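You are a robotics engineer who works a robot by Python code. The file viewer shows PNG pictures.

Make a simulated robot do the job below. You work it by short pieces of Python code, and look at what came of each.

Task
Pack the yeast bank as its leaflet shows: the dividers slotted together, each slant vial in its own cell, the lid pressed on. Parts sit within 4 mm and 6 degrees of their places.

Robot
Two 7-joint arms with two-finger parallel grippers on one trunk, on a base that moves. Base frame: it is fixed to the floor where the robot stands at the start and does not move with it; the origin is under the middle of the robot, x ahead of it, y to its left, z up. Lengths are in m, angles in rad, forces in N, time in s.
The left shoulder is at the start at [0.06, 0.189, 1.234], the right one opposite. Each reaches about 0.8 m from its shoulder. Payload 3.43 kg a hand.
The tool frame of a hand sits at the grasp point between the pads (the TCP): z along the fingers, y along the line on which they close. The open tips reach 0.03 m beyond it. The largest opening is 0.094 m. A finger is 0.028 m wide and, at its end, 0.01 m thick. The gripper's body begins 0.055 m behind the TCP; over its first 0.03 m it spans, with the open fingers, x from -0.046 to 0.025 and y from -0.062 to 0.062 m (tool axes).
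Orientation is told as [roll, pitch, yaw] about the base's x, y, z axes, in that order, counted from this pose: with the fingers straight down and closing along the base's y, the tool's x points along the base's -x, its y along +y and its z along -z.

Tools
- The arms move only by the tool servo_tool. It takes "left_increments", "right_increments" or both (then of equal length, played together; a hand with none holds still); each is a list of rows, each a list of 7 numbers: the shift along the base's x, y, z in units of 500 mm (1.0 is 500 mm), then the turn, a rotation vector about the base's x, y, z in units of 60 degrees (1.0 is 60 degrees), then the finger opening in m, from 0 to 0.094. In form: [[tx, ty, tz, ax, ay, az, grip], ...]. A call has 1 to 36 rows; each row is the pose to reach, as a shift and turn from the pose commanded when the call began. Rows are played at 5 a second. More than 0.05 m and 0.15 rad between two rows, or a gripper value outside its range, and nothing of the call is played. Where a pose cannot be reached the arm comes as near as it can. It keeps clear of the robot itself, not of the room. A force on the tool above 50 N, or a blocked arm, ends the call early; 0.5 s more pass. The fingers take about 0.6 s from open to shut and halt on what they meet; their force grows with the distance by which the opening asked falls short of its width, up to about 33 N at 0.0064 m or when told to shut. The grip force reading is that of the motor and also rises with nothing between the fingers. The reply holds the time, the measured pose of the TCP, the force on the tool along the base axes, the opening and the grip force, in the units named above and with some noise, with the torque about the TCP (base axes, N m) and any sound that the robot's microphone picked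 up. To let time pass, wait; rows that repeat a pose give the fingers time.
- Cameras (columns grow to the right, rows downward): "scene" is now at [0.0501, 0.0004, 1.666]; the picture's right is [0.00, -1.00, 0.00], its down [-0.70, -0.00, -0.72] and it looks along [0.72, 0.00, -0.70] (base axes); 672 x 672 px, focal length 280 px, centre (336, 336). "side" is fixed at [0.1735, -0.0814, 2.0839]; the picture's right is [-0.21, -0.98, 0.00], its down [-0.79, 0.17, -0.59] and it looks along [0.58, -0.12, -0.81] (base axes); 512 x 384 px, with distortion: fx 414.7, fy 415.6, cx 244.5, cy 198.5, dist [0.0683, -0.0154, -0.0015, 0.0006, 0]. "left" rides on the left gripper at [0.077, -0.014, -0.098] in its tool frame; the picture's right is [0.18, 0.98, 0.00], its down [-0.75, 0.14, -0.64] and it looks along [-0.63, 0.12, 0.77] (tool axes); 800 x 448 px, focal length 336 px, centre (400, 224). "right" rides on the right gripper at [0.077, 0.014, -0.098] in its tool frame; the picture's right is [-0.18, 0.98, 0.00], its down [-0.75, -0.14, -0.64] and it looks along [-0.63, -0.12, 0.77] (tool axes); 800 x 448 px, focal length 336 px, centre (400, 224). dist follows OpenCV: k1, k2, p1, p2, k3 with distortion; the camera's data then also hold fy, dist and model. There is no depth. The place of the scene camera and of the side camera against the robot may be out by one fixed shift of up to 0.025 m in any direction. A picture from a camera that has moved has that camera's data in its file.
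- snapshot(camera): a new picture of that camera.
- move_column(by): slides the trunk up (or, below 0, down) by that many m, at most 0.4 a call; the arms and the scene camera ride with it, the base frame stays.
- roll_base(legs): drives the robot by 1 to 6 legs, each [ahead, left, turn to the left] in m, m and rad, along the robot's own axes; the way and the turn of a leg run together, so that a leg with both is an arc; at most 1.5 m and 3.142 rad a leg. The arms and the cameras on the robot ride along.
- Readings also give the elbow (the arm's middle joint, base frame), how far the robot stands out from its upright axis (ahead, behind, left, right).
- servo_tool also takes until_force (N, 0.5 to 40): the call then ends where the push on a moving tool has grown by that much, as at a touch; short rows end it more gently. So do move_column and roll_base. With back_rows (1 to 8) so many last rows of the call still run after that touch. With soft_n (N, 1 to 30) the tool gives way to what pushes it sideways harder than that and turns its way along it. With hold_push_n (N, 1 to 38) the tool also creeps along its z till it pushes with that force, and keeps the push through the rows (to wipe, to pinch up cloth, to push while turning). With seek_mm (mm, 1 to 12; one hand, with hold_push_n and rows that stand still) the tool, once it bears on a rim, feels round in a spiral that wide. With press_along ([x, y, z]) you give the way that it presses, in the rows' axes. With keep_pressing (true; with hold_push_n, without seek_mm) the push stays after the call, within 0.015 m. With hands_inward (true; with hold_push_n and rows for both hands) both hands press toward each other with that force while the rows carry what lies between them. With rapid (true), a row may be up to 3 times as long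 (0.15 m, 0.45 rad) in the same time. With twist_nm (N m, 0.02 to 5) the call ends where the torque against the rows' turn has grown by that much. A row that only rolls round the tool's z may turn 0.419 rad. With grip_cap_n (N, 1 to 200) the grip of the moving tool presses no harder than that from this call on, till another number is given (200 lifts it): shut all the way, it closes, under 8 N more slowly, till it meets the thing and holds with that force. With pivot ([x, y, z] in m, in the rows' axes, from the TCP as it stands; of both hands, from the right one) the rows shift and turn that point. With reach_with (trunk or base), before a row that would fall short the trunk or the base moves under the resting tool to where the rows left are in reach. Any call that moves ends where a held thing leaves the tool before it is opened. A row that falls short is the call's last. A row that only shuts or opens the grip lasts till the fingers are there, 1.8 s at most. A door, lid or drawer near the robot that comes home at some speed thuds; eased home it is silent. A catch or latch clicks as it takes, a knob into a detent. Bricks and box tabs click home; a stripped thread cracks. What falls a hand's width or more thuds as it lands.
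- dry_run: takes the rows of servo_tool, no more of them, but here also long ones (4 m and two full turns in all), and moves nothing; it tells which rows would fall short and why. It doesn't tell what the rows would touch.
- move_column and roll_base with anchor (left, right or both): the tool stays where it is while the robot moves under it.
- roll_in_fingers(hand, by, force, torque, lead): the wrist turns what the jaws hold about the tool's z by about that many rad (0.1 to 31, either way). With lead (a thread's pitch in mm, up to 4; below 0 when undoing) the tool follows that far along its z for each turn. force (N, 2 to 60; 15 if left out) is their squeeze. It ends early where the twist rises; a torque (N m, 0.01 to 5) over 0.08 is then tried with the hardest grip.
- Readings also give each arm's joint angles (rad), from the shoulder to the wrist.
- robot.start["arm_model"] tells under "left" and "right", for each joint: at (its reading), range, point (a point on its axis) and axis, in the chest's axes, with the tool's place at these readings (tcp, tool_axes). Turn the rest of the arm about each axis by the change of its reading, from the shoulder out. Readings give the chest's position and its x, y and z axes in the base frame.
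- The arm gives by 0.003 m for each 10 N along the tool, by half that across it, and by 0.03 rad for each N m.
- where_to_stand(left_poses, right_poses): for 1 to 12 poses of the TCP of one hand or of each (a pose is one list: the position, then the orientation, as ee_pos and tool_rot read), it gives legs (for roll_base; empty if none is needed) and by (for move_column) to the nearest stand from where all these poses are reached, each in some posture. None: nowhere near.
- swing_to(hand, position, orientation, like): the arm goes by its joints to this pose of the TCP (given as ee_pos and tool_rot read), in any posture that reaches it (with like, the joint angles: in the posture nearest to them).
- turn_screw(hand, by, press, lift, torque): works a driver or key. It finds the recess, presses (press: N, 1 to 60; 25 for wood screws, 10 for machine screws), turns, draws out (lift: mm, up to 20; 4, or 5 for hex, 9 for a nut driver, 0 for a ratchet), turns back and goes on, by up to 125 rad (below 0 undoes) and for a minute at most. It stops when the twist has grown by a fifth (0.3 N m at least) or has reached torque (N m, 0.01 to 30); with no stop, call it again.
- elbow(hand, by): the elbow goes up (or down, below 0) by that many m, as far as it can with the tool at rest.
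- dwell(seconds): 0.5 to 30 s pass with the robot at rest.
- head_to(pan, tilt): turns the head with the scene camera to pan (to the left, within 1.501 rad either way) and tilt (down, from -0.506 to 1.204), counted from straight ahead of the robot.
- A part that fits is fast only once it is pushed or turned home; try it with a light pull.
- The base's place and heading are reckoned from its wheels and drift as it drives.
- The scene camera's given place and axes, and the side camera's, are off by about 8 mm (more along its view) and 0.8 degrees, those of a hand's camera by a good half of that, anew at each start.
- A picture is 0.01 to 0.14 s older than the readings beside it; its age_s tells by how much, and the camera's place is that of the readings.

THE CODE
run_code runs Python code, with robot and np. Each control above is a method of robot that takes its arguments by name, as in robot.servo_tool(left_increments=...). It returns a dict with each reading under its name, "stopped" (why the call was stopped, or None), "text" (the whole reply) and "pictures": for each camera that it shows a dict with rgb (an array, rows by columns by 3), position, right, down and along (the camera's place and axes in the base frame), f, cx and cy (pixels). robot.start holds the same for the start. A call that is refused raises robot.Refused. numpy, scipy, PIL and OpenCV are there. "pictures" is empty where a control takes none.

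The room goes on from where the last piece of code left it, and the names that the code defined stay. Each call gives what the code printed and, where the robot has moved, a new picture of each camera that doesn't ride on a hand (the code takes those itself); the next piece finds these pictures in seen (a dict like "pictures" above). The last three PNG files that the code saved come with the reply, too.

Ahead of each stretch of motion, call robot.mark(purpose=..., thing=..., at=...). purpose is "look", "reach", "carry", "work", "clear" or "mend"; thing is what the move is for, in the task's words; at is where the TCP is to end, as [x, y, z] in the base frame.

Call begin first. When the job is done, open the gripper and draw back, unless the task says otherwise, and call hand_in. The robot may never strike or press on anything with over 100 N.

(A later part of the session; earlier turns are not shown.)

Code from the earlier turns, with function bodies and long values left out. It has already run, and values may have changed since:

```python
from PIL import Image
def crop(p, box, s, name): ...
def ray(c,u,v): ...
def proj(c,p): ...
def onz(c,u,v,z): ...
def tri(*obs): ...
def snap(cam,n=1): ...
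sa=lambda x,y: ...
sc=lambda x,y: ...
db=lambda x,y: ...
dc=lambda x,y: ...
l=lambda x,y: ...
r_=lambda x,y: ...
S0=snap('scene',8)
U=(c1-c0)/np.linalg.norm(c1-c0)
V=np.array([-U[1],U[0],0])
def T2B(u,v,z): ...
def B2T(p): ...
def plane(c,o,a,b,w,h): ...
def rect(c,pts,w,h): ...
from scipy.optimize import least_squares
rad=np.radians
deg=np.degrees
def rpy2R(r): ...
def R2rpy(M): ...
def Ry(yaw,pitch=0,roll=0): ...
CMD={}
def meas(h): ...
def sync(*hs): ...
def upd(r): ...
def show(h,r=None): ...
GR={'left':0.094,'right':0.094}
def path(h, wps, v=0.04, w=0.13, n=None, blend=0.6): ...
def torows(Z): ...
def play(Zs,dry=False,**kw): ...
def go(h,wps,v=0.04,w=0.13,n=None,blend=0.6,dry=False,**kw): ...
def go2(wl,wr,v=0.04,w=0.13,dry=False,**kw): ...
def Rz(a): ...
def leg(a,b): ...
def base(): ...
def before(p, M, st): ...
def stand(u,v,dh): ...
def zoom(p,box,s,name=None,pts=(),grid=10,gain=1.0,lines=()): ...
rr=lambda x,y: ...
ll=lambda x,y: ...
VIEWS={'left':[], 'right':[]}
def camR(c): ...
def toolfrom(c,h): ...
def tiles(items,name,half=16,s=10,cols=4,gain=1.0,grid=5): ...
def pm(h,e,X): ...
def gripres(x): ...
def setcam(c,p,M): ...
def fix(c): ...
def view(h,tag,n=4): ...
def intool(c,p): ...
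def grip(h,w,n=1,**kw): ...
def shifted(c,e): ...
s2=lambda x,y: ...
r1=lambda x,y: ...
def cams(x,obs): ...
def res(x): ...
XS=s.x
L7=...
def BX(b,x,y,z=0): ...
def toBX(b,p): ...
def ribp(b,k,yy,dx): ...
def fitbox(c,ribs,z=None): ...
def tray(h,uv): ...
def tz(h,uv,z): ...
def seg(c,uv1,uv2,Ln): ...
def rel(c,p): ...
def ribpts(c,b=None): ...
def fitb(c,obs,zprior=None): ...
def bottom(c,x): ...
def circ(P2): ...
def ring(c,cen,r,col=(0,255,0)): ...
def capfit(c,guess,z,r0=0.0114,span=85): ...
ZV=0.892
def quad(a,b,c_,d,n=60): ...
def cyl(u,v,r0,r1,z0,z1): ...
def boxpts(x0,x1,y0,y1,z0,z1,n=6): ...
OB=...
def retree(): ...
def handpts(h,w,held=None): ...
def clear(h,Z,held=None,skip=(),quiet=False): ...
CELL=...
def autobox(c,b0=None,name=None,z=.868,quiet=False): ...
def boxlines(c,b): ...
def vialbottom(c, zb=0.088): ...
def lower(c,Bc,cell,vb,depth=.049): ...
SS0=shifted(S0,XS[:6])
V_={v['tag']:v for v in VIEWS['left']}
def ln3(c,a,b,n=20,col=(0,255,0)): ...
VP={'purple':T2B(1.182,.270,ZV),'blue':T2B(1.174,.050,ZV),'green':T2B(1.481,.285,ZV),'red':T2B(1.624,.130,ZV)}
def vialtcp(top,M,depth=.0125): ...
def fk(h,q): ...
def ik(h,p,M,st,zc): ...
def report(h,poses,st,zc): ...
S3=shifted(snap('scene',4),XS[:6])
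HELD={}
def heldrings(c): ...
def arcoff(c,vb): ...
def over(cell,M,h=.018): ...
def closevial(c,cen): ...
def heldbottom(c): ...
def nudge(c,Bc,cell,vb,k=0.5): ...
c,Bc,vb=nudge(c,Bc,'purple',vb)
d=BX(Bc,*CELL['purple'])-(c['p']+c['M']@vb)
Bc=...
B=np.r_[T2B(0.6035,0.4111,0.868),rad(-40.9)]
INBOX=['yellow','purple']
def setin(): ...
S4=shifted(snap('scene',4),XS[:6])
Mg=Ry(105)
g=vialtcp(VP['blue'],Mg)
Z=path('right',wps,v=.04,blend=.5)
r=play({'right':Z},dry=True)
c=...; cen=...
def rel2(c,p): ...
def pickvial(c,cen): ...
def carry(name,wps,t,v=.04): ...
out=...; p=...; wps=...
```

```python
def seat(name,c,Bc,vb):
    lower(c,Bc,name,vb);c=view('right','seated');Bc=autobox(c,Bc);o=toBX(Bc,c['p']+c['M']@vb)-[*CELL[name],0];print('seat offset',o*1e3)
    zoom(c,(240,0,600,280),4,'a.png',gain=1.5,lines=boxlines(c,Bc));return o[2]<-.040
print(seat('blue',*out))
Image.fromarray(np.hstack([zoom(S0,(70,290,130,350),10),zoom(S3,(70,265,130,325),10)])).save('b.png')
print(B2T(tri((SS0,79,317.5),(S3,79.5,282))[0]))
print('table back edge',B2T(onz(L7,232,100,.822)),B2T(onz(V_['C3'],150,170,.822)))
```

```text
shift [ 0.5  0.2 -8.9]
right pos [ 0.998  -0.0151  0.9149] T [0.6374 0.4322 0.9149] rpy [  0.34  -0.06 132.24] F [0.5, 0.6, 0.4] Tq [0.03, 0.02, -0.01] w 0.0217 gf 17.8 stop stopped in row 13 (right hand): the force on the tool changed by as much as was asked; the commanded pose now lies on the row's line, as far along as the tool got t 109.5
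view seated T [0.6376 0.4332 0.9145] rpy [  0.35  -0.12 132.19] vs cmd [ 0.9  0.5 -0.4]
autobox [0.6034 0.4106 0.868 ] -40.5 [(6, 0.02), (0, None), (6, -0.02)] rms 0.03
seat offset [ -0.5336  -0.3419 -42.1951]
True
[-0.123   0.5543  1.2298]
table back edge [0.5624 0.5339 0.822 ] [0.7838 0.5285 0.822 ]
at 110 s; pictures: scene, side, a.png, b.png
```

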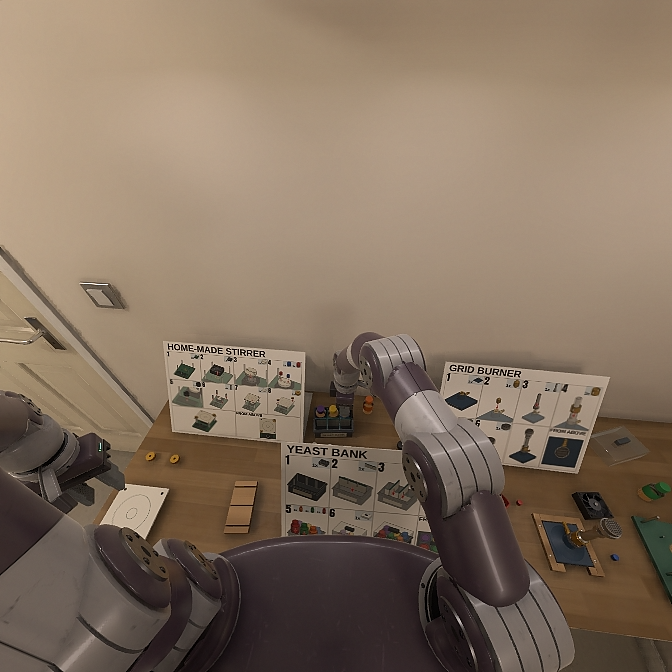

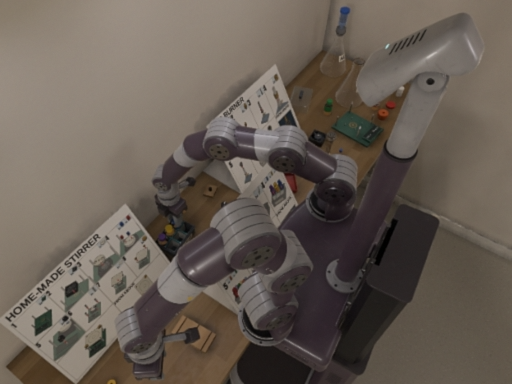

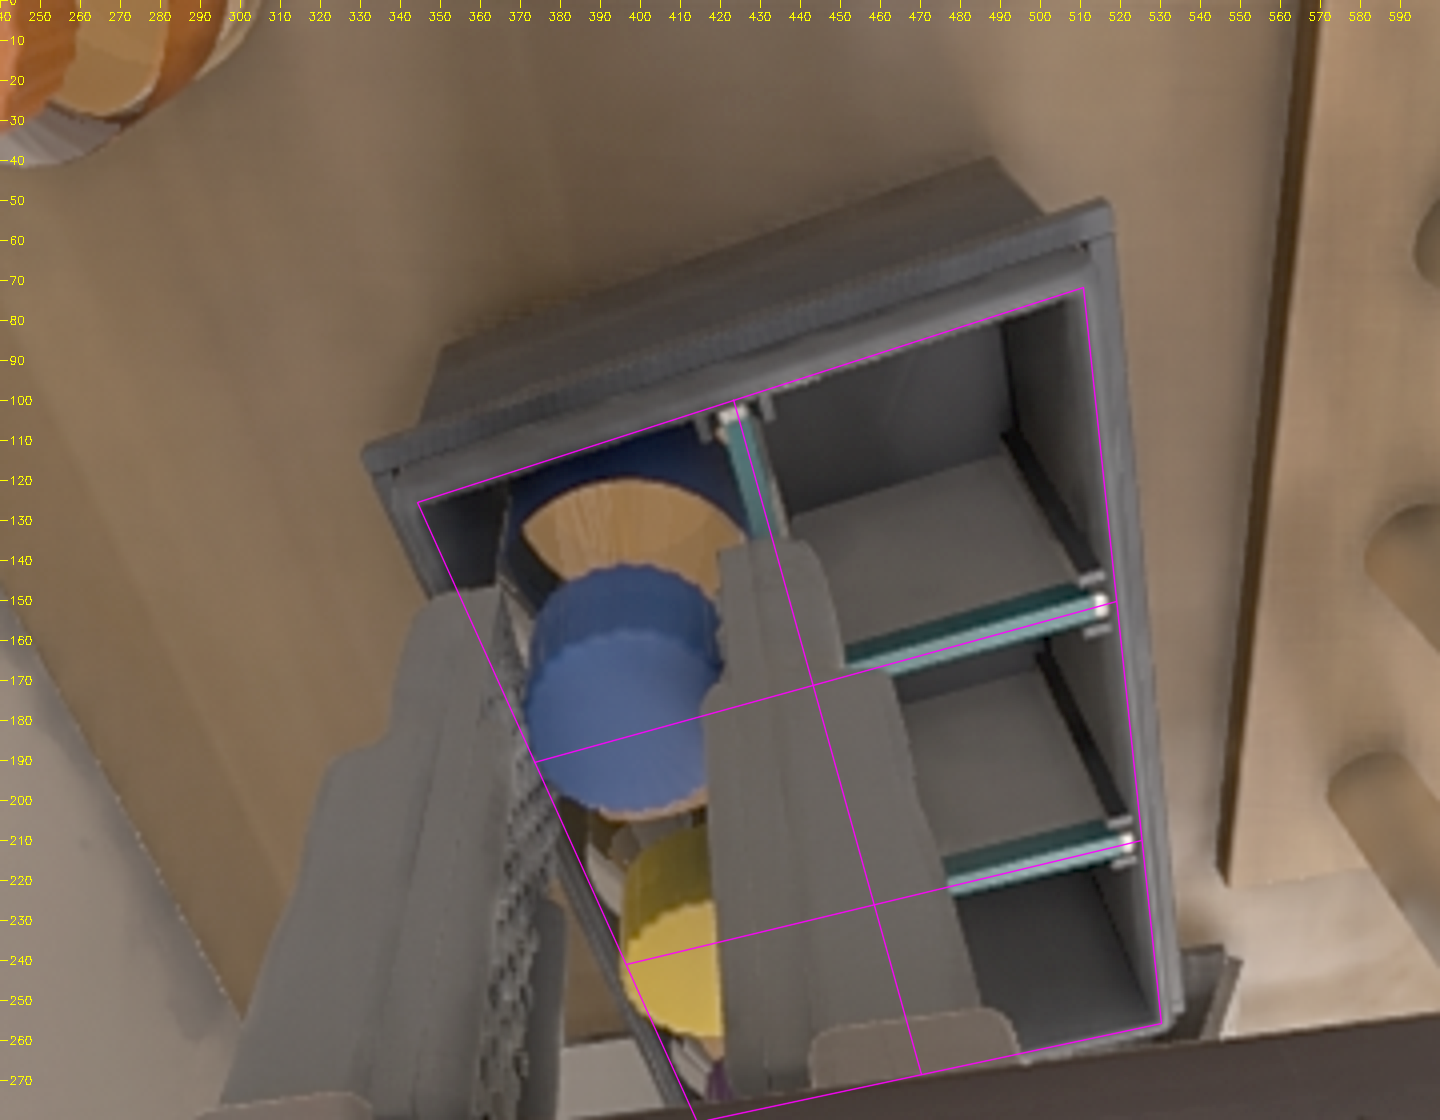

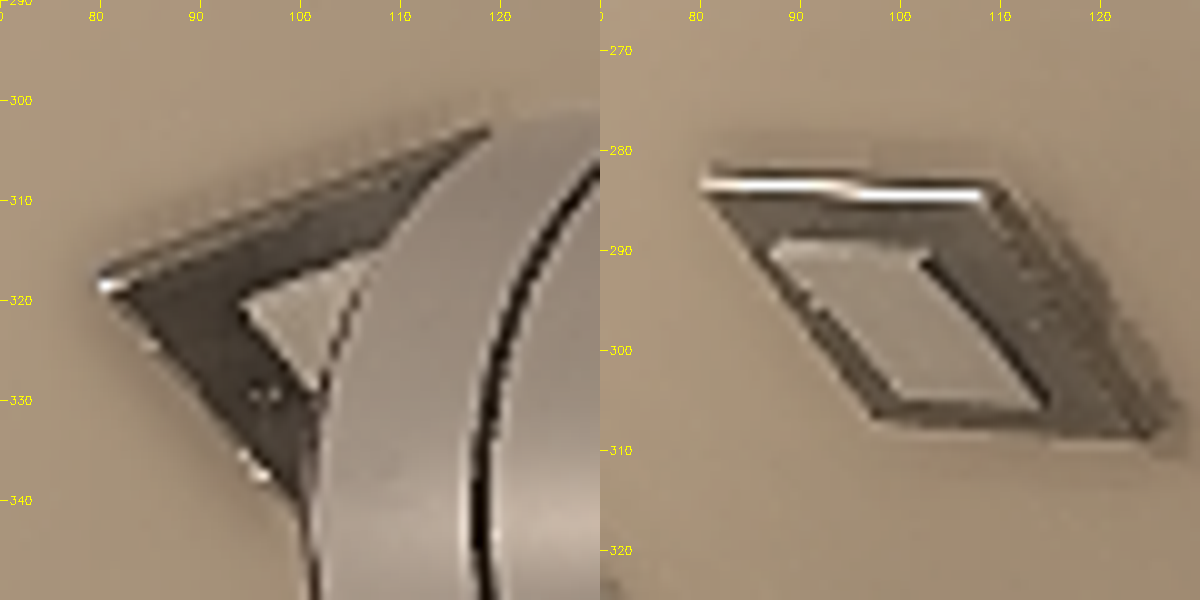

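```python
INBOX.append('blue');OB['wall']=quad((0,.551,.82),(1.9,.551,.82),(1.9,.551,1.5),(0,.551,1.5),150);setin()
B=np.r_[T2B(0.6036,0.4108,0.868),rad(-40.85)];YB=deg(B[3])
p=CMD['right'][0];robot.mark(purpose='clear',thing='blue slant vial',at=list(map(float,p+[0,0,.04])))
grip('right',0.036)
VP['orange']=T2B(.712,.476,ZV);Mg=Ry(134);g=vialtcp(VP['orange'],Mg)
wps=[(p+[0,0,.042],None,None),(g+[0,0,.038],Mg,0.046)]
Z=path('right',wps,v=.022,blend=.4);r=go('right',wps+[(g,None,None)],dry=True)
if clear('right',Z,skip=('orange','inbox'))>.018 and 'every row' in r['text']:
    robot.mark(purpose='reach',thing='orange slant vial',at=list(map(float,g)))
    play({'right':Z});c=view('right','G0')
    cen,rr_,e=capfit(c,VP['orange'],ZV);print(B2T(cen),rr_,e)
    zoom(c,(300,30,600,300),4.5,'a.png',lines=ring(c,cen,rr_)+ring(c,cen-[0,0,.07],.0165),gain=1.4)
```

```text
right pos [ 0.9979 -0.0154  0.9151] T [0.6375 0.4319 0.9151] rpy [  0.34  -0.06 132.24] F [-0.1, 0.3, -0.2] Tq [0.03, 0.01, -0.03] w 0.0358 gf 0.0 stop None t 110.3
dry {'right': 7} every row is in reach
clear right {'wall': (0.025, 8), 'spacers': (0.08, 0)}
right pos [ 1.0824 -0.0395  0.9501] T [0.713  0.4769 0.9501] rpy [ -0.17  -0.23 133.79] F [0.1, -0.9, 0.3] Tq [0.0, 0.0, -0.03] w 0.0452 gf 0.0 stop None t 112.5
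view G0 T [0.7126 0.4778 0.9495] rpy [ -0.16  -0.31 133.8 ] vs cmd [1.7 0.8 1.5]
[0.7133 0.4788 0.892 ] 0.011420226165291866 0.0525249204704932
at 112 s; pictures: scene, side, a.png
```

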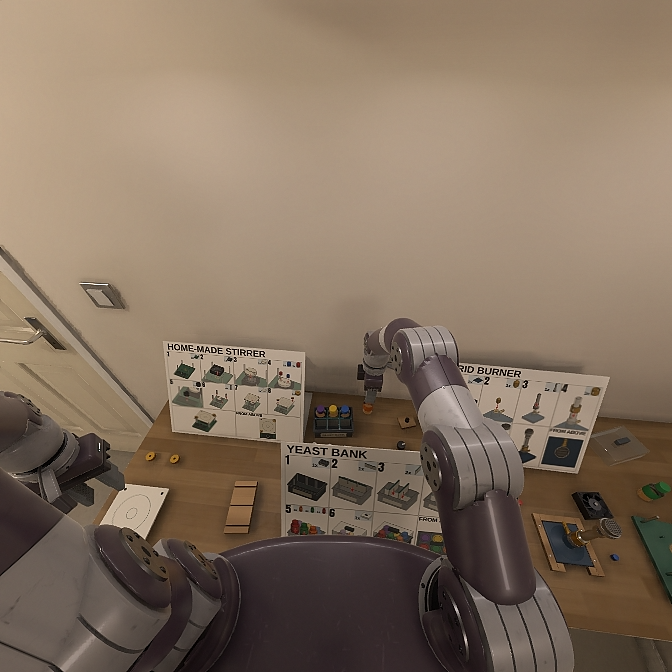

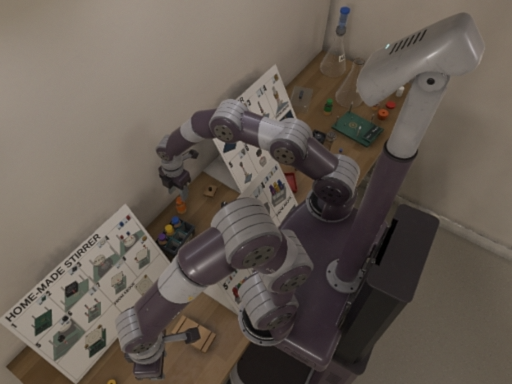

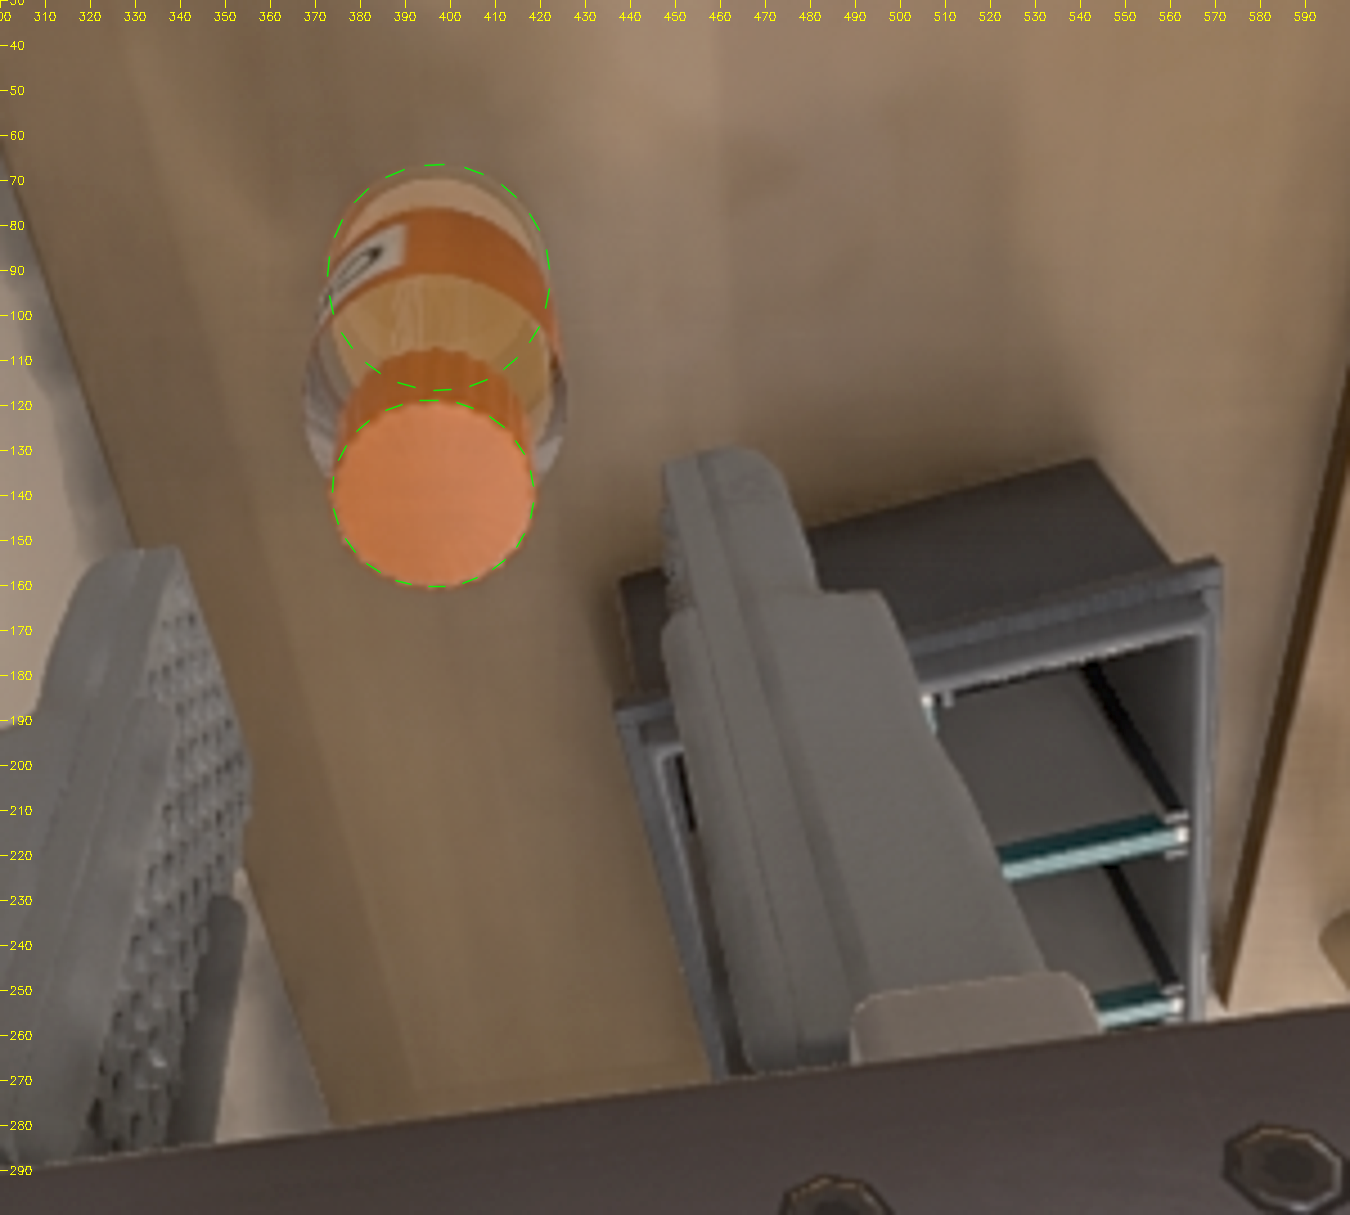

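```python
if pickvial(c,cen):
    Mp=Ry(YB+180);t=over('orange',Mp,.014);p=CMD['right'][0]
    wps=[(p+[0,0,.05],None,None),(T2B(.695,.43,.992),Mp,None),(t+[0,0,.024],None,None),(t,None,None)]
    out=carry('orange',wps,t,v=.022)
```

```text
right pos [ 1.0834 -0.0382  0.9092] T [0.7127 0.4786 0.9092] rpy [  0.23  -0.29 133.79] F [-0.3, -0.6, 0.1] Tq [0.0, -0.02, -0.04] w 0.038 gf 0.2 stop None t 113.8
view pick T [0.7125 0.4789 0.9101] rpy [  0.2   -0.24 133.72] vs cmd [0.6 1.3 1. ]
cap [0.7127 0.4786 0.892 ] 11.25 0.06 off [0.4 0.2 0.1]
right pos [ 1.083  -0.0382  0.9089] T [0.7124 0.4783 0.9089] rpy [  0.    0.  133.9] F [-0.1, 0.3, -1.3] Tq [-0.04, 0.03, -0.01] w 0.0215 gf 17.6 stop None t 114.8
view held T [0.7131 0.4784 0.9094] rpy [  0.03  -0.01 133.87] vs cmd [0.5 0.5 0.4]
top in tool [-0.0336  0.0799 17.4494] 0.010949181816265505 0.11194474001684826
arc before [-0.0667 -0.3351  0.0895] after [ 0.3404 -0.3048  0.0915]
bottom in tool [ 1.  -0.3 87.4] was [-0.   0.  87.4] fit 0.08
dry {'right': 9} every row is in reach
clear right {'wall': (0.023, 0), 'inbox': (0.01, 8.5), 'spacers': (0.056, 11)}
right pos [ 0.9755 -0.0449  0.9705] T [0.6436 0.3954 0.9705] rpy [ -0.06   0.06 138.66] F [0.4, -0.4, -0.5] Tq [-0.03, 0.04, 0.04] w 0.0215 gf 17.4 stop None t 117.5
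view over T [0.6435 0.3961 0.9699] rpy [ -0.03   0.07 138.69] vs cmd [1.1 0.4 0.5]
autobox [0.6036 0.411  0.868 ] -40.47 [(0, None), (7, 0.0), (0, None)] rms 0.02
bottom in tool [ 1.1 -0.1 87.4] was [ 1.  -0.3 87.4] fit 0.07
offset [ 0.5708  0.3633 14.4991]
at 117 s; pictures: scene, side, b.png, a.png
```

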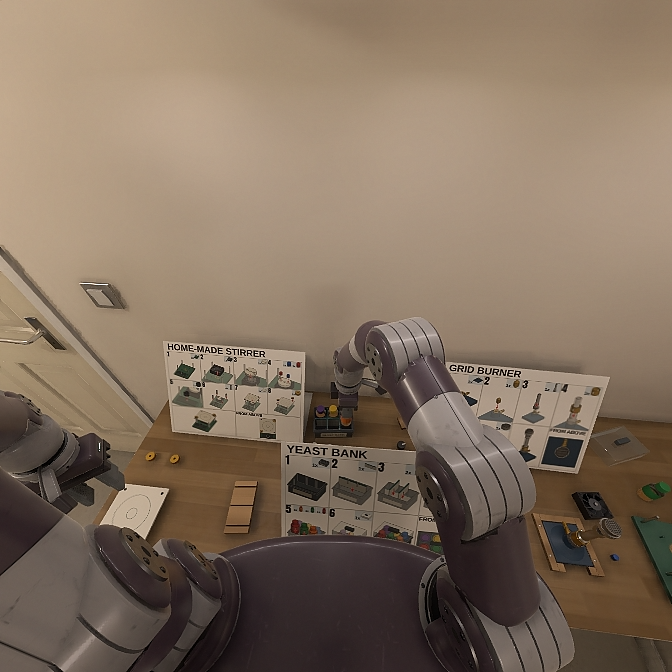

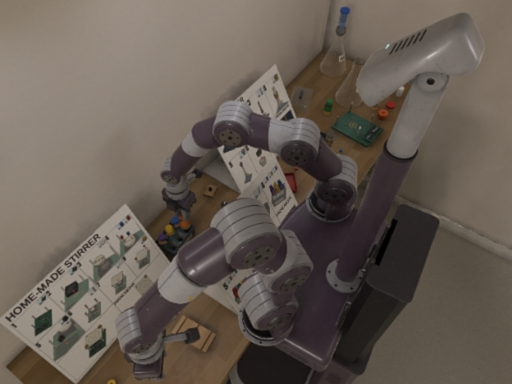

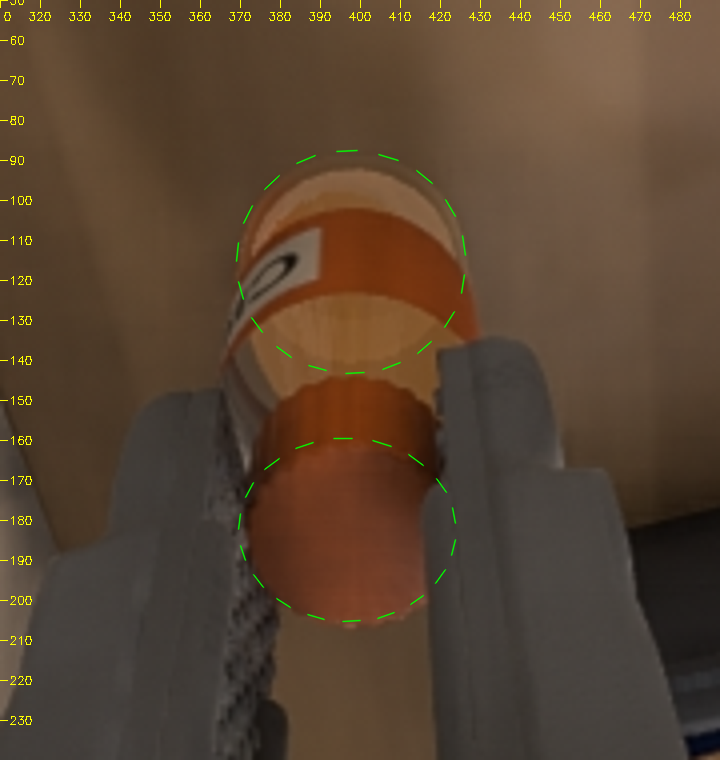

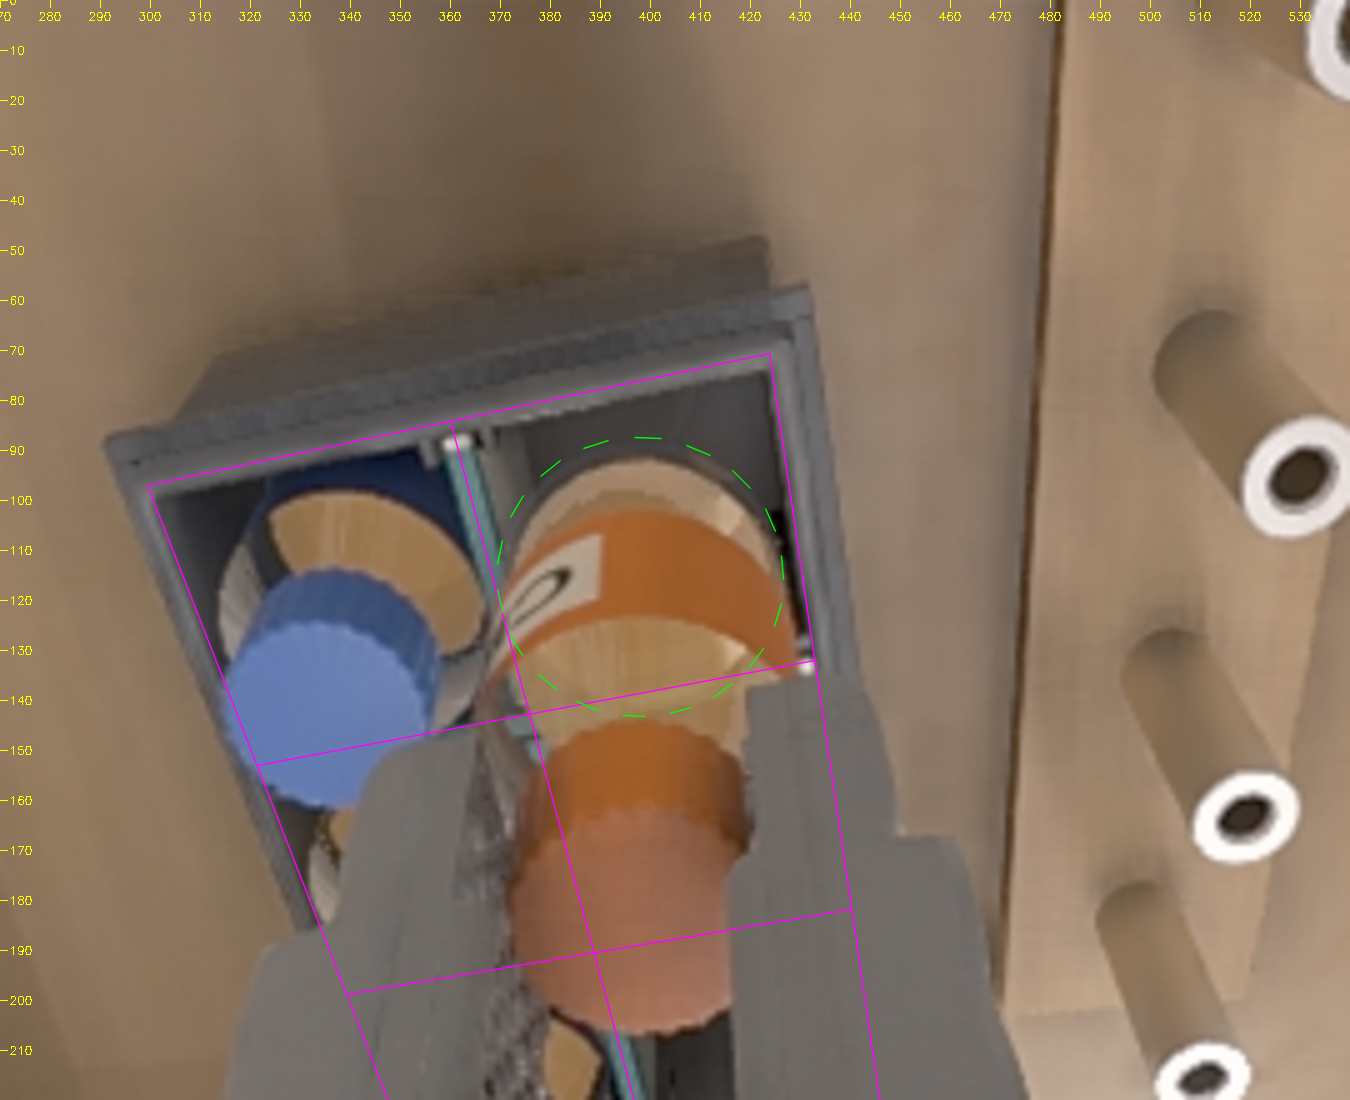

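```python
c,Bc,vb=out
def fitb2(c,obs,z=.868):
    def f(x):
        b=np.r_[x[:2],z,x[2]];return np.r_[np.concatenate([proj(c,BX(b,*np.array(m)/1e3))-uv for m,uv in obs]),(x[2]-B[3])/rad(.5)]
    s=least_squares(f,B[[0,1,3]],x_scale=.001);b=np.r_[s.x[:2],z,s.x[2]];print('box',B2T(b[:3]),round(deg(b[3]),2),'res',s.fun.round(1));return b
Bc=fitb2(c,[((56.6,37.2),(301,99.5)),((56.6,-37.2),(423.5,73.7)),((55.1,3.7),(355.8,90.7)),((55.1,-3.7),(368,87.8)),((19.4,-36.3),(431.3,133))])
def seat(name,c,Bc,vb):
    lower(c,Bc,name,vb);c=view('right','seated');o=toBX(Bc,c['p']+c['M']@vb)-[*CELL[name],0];print('seat offset',o*1e3)
    zoom(c,(240,0,600,280),4,'a.png',gain=1.5,lines=boxlines(c,Bc));return o[2]<-.040
print(seat('orange',c,Bc,vb))
S5=shifted(snap('scene',6),XS[:6]);zoom(S5,(560,400,672,540),9,'b.png',gain=1.3)
```

```text
box [0.6026 0.4109 0.868 ] -40.61 res [ 0.2 -0.3  0.2 -0.2 -0.1 -0.2 -0.2  0.2 -0.1  0.7  0.5]
shift [-1.6 -0.4 -9.5]
right pos [ 0.975  -0.0435  0.9133] T [0.6423 0.396  0.9133] rpy [  0.11   0.11 139.17] F [0.1, 0.7, 0.1] Tq [0.03, -0.07, -0.04] w 0.0215 gf 17.2 stop stopped in row 13 (right hand): the force on the tool changed by as much as was asked; the commanded pose now lies on the row's line, as far along as the tool got t 120.7
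view seated T [0.6419 0.3952 0.9134] rpy [  0.08   0.1  139.21] vs cmd [-0.8 -0.2  0.1]
seat offset [ -0.0224  -0.4319 -42.0625]
True
at 121 s; pictures: scene, side, a.png, b.png
```

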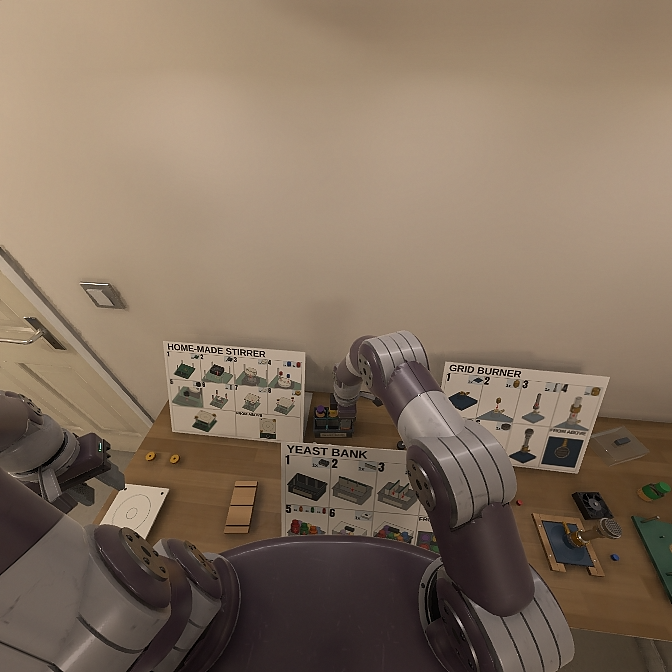

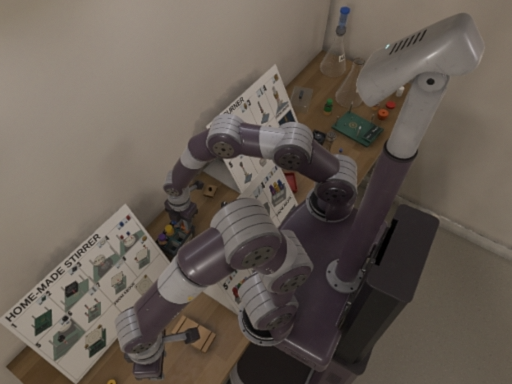

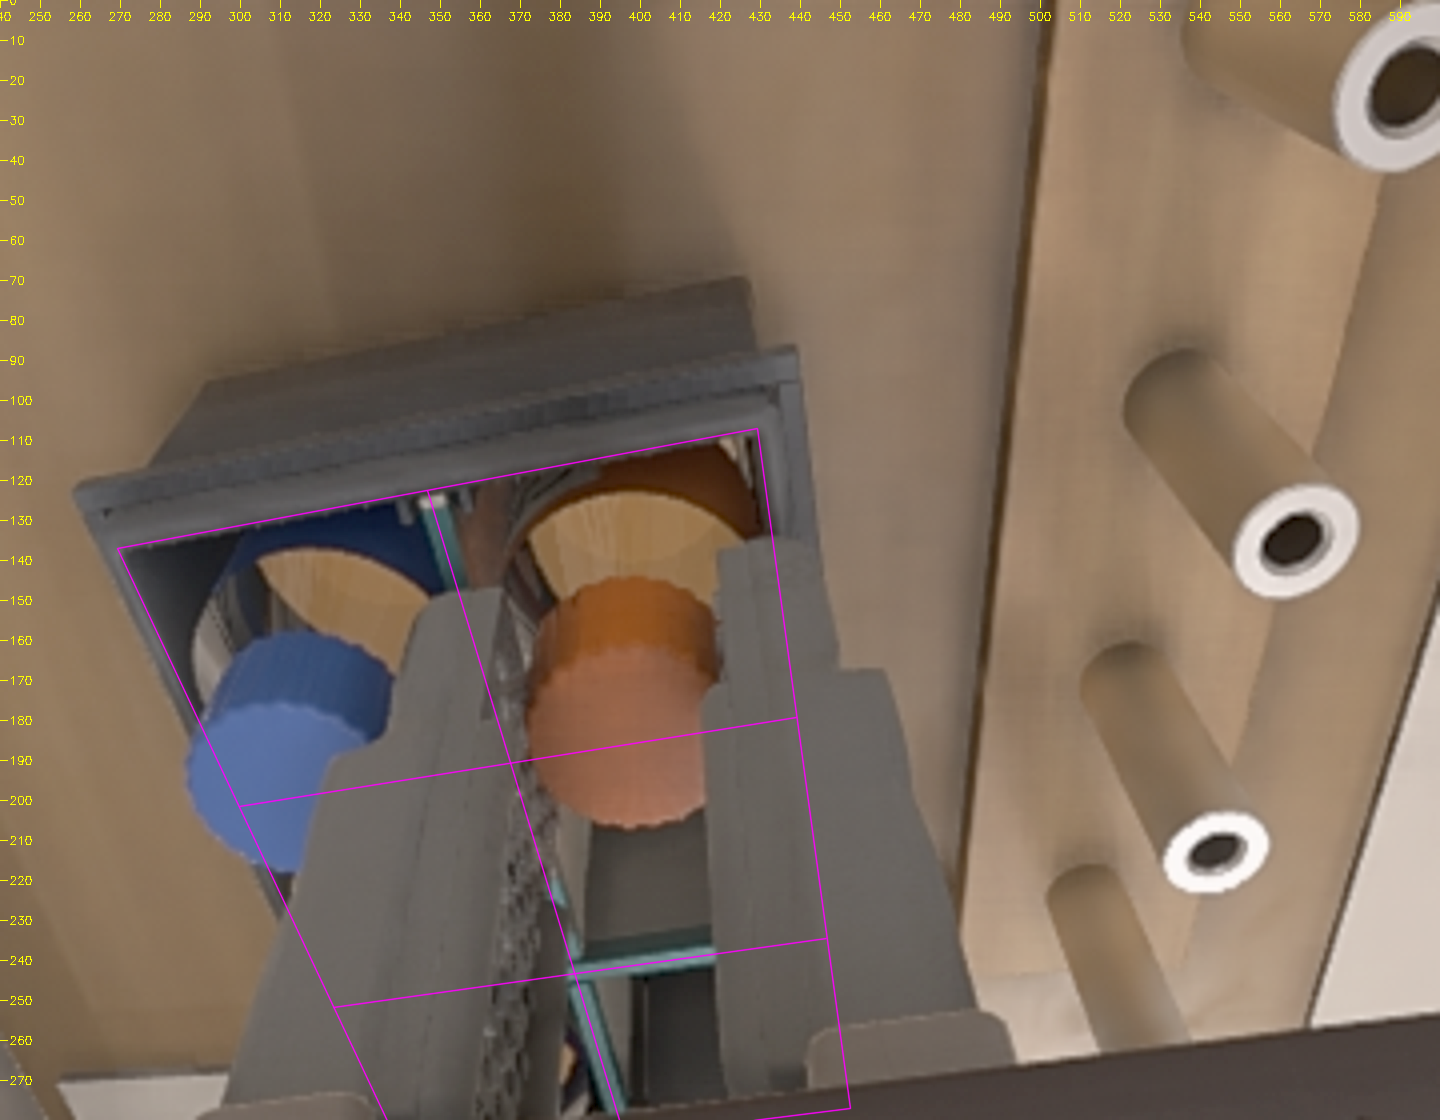

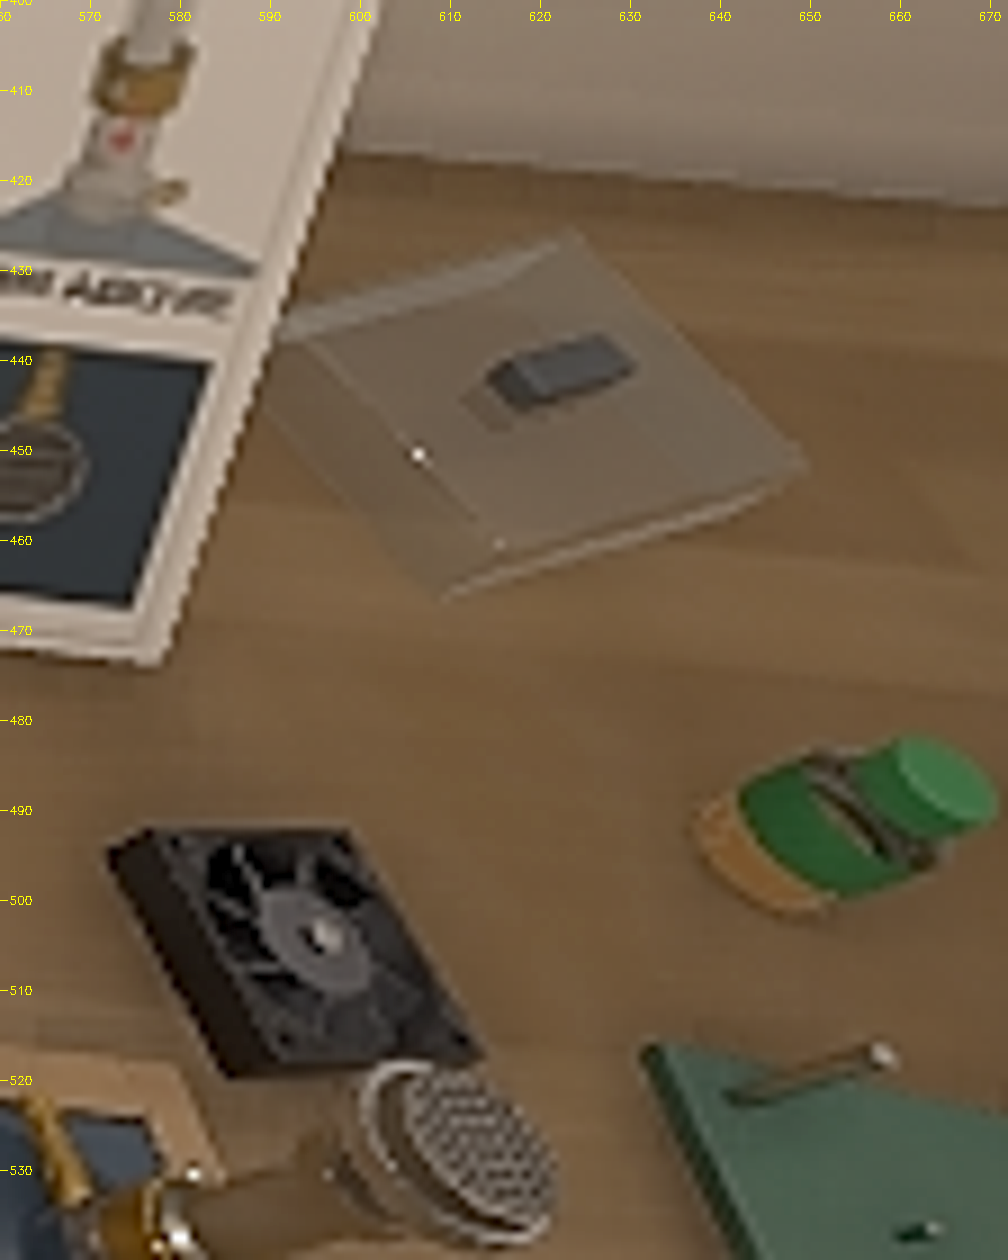

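```python
INBOX.append('orange');setin()
B=np.r_[T2B(0.603,0.4109,0.868),rad(-40.8)];YB=deg(B[3])
stC=base().copy();VP['green']=T2B(1.480,.287,ZV)
print(B2T(onz(S5,665.3,487,ZV)))
def shiftst(du): return stC+np.r_[U[:2]*du,0]
def drive(st):
    r=upd(robot.roll_base(legs=[leg(base(),st)]));sync();print('drive',r['stopped'],base()-st);show('right');return r
def rideclear(du,held=None,skip=()):
    Z=np.zeros((12,7));Z[:,:3]=np.linspace(0,1,12)[:,None]*U*du;Z[:,6]=GR['right'];return clear('right',Z,held,skip)
p=CMD['right'][0];robot.mark(purpose='clear',thing='orange slant vial',at=list(map(float,p+[0,0,.04])))
grip('right',0.028)
Mg=Ry(62);g=vialtcp(VP['green'],Mg);du=.42
report('right',{'g':(g,Mg)},shiftst(du),1.232)
wps=[(p+[0,0,.03],None,None),(p+[0,0,.055],None,None),(T2B(.76,.375,1.01),Ry(115),0.05),(T2B(.92,.35,1.03),Ry(85),None),(g-du*U+[0,0,.10]-.01*U,Mg,None)]
Z=path('right',wps,v=.04,blend=.45);r=play({'right':Z},dry=True)
if clear('right',Z,skip=('inbox',))>.02 and 'every row' in r['text']:
    robot.mark(purpose='reach',thing='green slant vial',at=list(map(float,g)))
    r=play({'right':Z})
    if not r['stopped'] and rideclear(du)>.035:
        drive(shiftst(du));c=view('right','H0')
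        cen,rr_,e=capfit(c,VP['green'],ZV);print(B2T(cen),rr_,e)
        zoom(c,(0,0,800,448),2,'a.png',grid=50,lines=ring(c,cen,rr_)+ring(c,cen-[0,0,.07],.0165))
```

```text
[1.4703 0.2898 0.892 ]
right pos [ 0.975  -0.044   0.9135] T [0.6426 0.3956 0.9135] rpy [  0.11   0.23 139.17] F [0.2, -0.9, 0.1] Tq [0.0, 0.0, -0.02] w 0.0275 gf 0.0 stop None t 121.7
  g            [ 0.75  0.95  0.11  1.87 -0.    0.21 -0.98] err 0.0 margin 0.57 dist 0.392
dry {'right': 15} every row is in reach
clear right {'spacers': (0.048, 0), 'yeast': (0.044, 12), 'burnerleaf': (0.044, 9)}
right pos [ 1.1761 -0.4179  1.0089] T [1.0528 0.2859 1.0089] rpy [ 0.   -0.11 61.94] F [-0.7, 0.4, 0.7] Tq [0.01, 0.04, 0.0] w 0.0497 gf 0.1 stop None t 125.1
clear right {'yeast': (0.077, 0.5), 'posts': (0.076, 10.5), 'flask': (0.072, 12)}
drive None [-0.0069  0.0032  0.003 ]
right pos [ 1.4608 -0.7171  1.0108] T [1.4658 0.2883 1.0108] rpy [ 0.   -0.06 62.34] F [0.6, -0.2, 0.8] Tq [0.01, 0.04, 0.01] w 0.0497 gf 0.2 stop None t 128.0
view H0 T [1.4657 0.288  1.0103] rpy [-0.02 -0.01 62.3 ] vs cmd [-0.2 -0.1 -0.5]
[1.4865 0.2868 0.892 ] 0.011466479985313685 0.046466665124860786
at 128 s; pictures: scene, side, a.png
```

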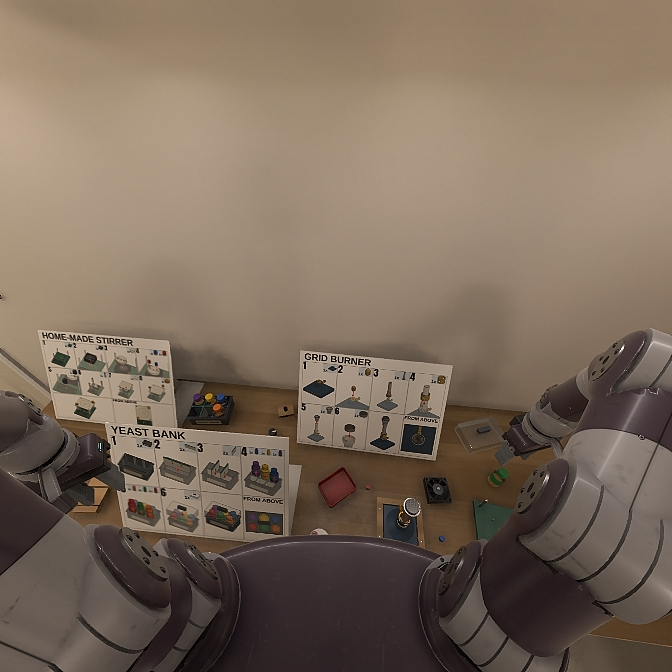

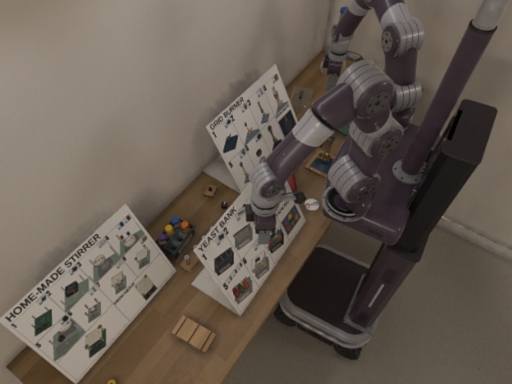

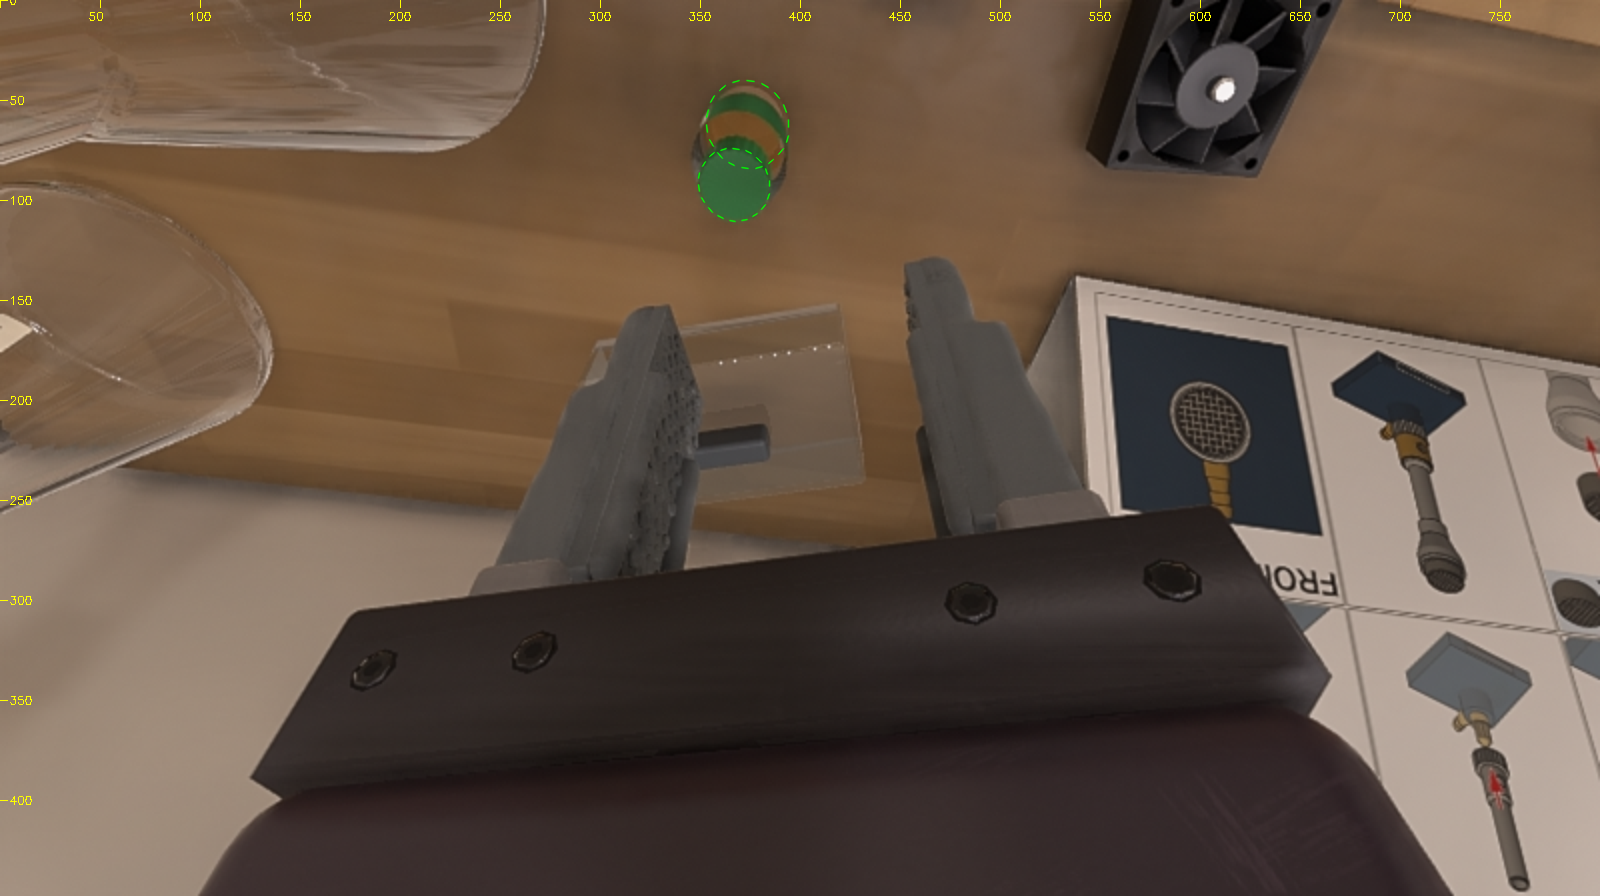

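```python
H0=c;S6=shifted(snap('scene',6),XS[:6])
def pickvial(c,cen):
    h=c['h'];g=vialtcp(cen,c['M'])
    wps=[(rel2(c,g+[0,0,.045]),None,None),(rel2(c,g+[0,0,.02]),None,None),(rel2(c,g),None,0.038)]
    Z=path(h,wps,v=.02)
    if clear(h,Z,skip=('green','red'))<.02: return False
    play({h:Z});c=view(h,'pick')
    cen,r,e=capfit(c,cen,ZV);off=vialtcp(cen,c['M'])-c['p'];print('cap',B2T(cen),round(r*1e3,2),round(e,2),'off',(c['M'].T@off*1e3).round(1))
    if np.linalg.norm(off)>.005 or e>.3: 
        zoom(c,(310,50,490,240),5,'b.png',lines=ring(c,cen,r)+ring(c,cen-[0,0,.07],.0165));return False
    ok=closevial(c,cen);c2=VIEWS[h][-1]
    HELD['vb']=heldbottom(c2);HELD['top']=HELD['vb']-HELD['ax']*.07
    zoom(c2,(280,50,540,300),4,'b.png',lines=heldrings(c2));return ok
if pickvial(c,cen):
    OB.pop('green');retree();Mp=Ry(YB+90);t=over('green',Mp,.034)
    robot.mark(purpose='carry',thing='green slant vial',at=list(map(float,t-[0,0,.077])))
    p=CMD['right'][0];r=go('right',[(p+[0,0,.04],None,None),(T2B(1.44,.305,1.005),Ry(68),None)],v=.03)
    if not r['stopped'] and rideclear(-du,HELD['pts'])>.035:
        drive(stC);c=view('right','H3');heldbottom(c)
        zoom(c,(0,0,800,448),1.5,'a.png',grid=50,lines=ln3(c,T2B(.905,.34,.82),T2B(.905,.492,1.082))+ln3(c,T2B(.905,.34,.82),T2B(1.2,.34,.82)))
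```

```text
clear right {'flask': (0.044, 8), 'posts': (0.059, 7.5)}
right pos [ 1.4719 -0.7316  0.9104] T [1.4839 0.2864 0.9104] rpy [ 0.06 -0.29 62.4 ] F [0.3, -0.2, 0.9] Tq [0.01, 0.0, 0.01] w 0.0377 gf 0.0 stop None t 130.6
view pick T [1.4845 0.2868 0.9108] rpy [ 0.02 -0.25 62.39] vs cmd [-1.5  1.4  0.5]
cap [1.4851 0.2872 0.892 ] 11.08 0.06 off [ 0.  -0.7  0.8]
right pos [ 1.4723 -0.7314  0.9106] T [1.4841 0.2868 0.9106] rpy [ 0.06 -0.29 62.4 ] F [0.6, -0.1, 2.5] Tq [-0.01, -0.01, -0.02] w 0.0217 gf 18.3 stop None t 131.6
view held T [1.4846 0.2872 0.911 ] rpy [ 0.   -0.24 62.39] vs cmd [-1.1  1.6  0.7]
top in tool [-0.2783 -0.0989 19.0319] 0.010361775469517468 0.05687668898339462
arc before [-0.3271 -0.1848  0.0437] after [ 0.3464 -0.754   0.05  ]
bottom in tool [ 1.1 -0.9 89. ] was [ 0.  -0.1 89. ] fit 0.05
right pos [ 1.4524 -0.6834  1.0031] T [1.4355 0.3052 1.0031] rpy [-0.11  0.11 67.9 ] F [-0.6, -0.5, -0.6] Tq [0.0, -0.06, -0.01] w 0.0217 gf 19.1 stop None t 133.3
clear right {'fan': (0.065, 3), 'burnerleaf': (0.064, 11.5), 'yeast': (0.058, 12)}
drive None [-0.0035 -0.001   0.013 ]
right pos [ 1.1643 -0.374   1.0051] T [1.0127 0.3074 1.0051] rpy [-0.23  0.06 68.3 ] F [-0.1, 0.8, -0.4] Tq [-0.01, -0.06, -0.03] w 0.0217 gf 19.4 stop None t 136.3
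view H3 T [1.0127 0.3087 1.0048] rpy [-0.19  0.08 68.29] vs cmd [ 0.9  0.9 -0.3]
bottom in tool [ 1.  -0.9 89. ] was [ 1.1 -0.9 89. ] fit 0.06
at 136 s; pictures: scene, side, b.png, a.png
```

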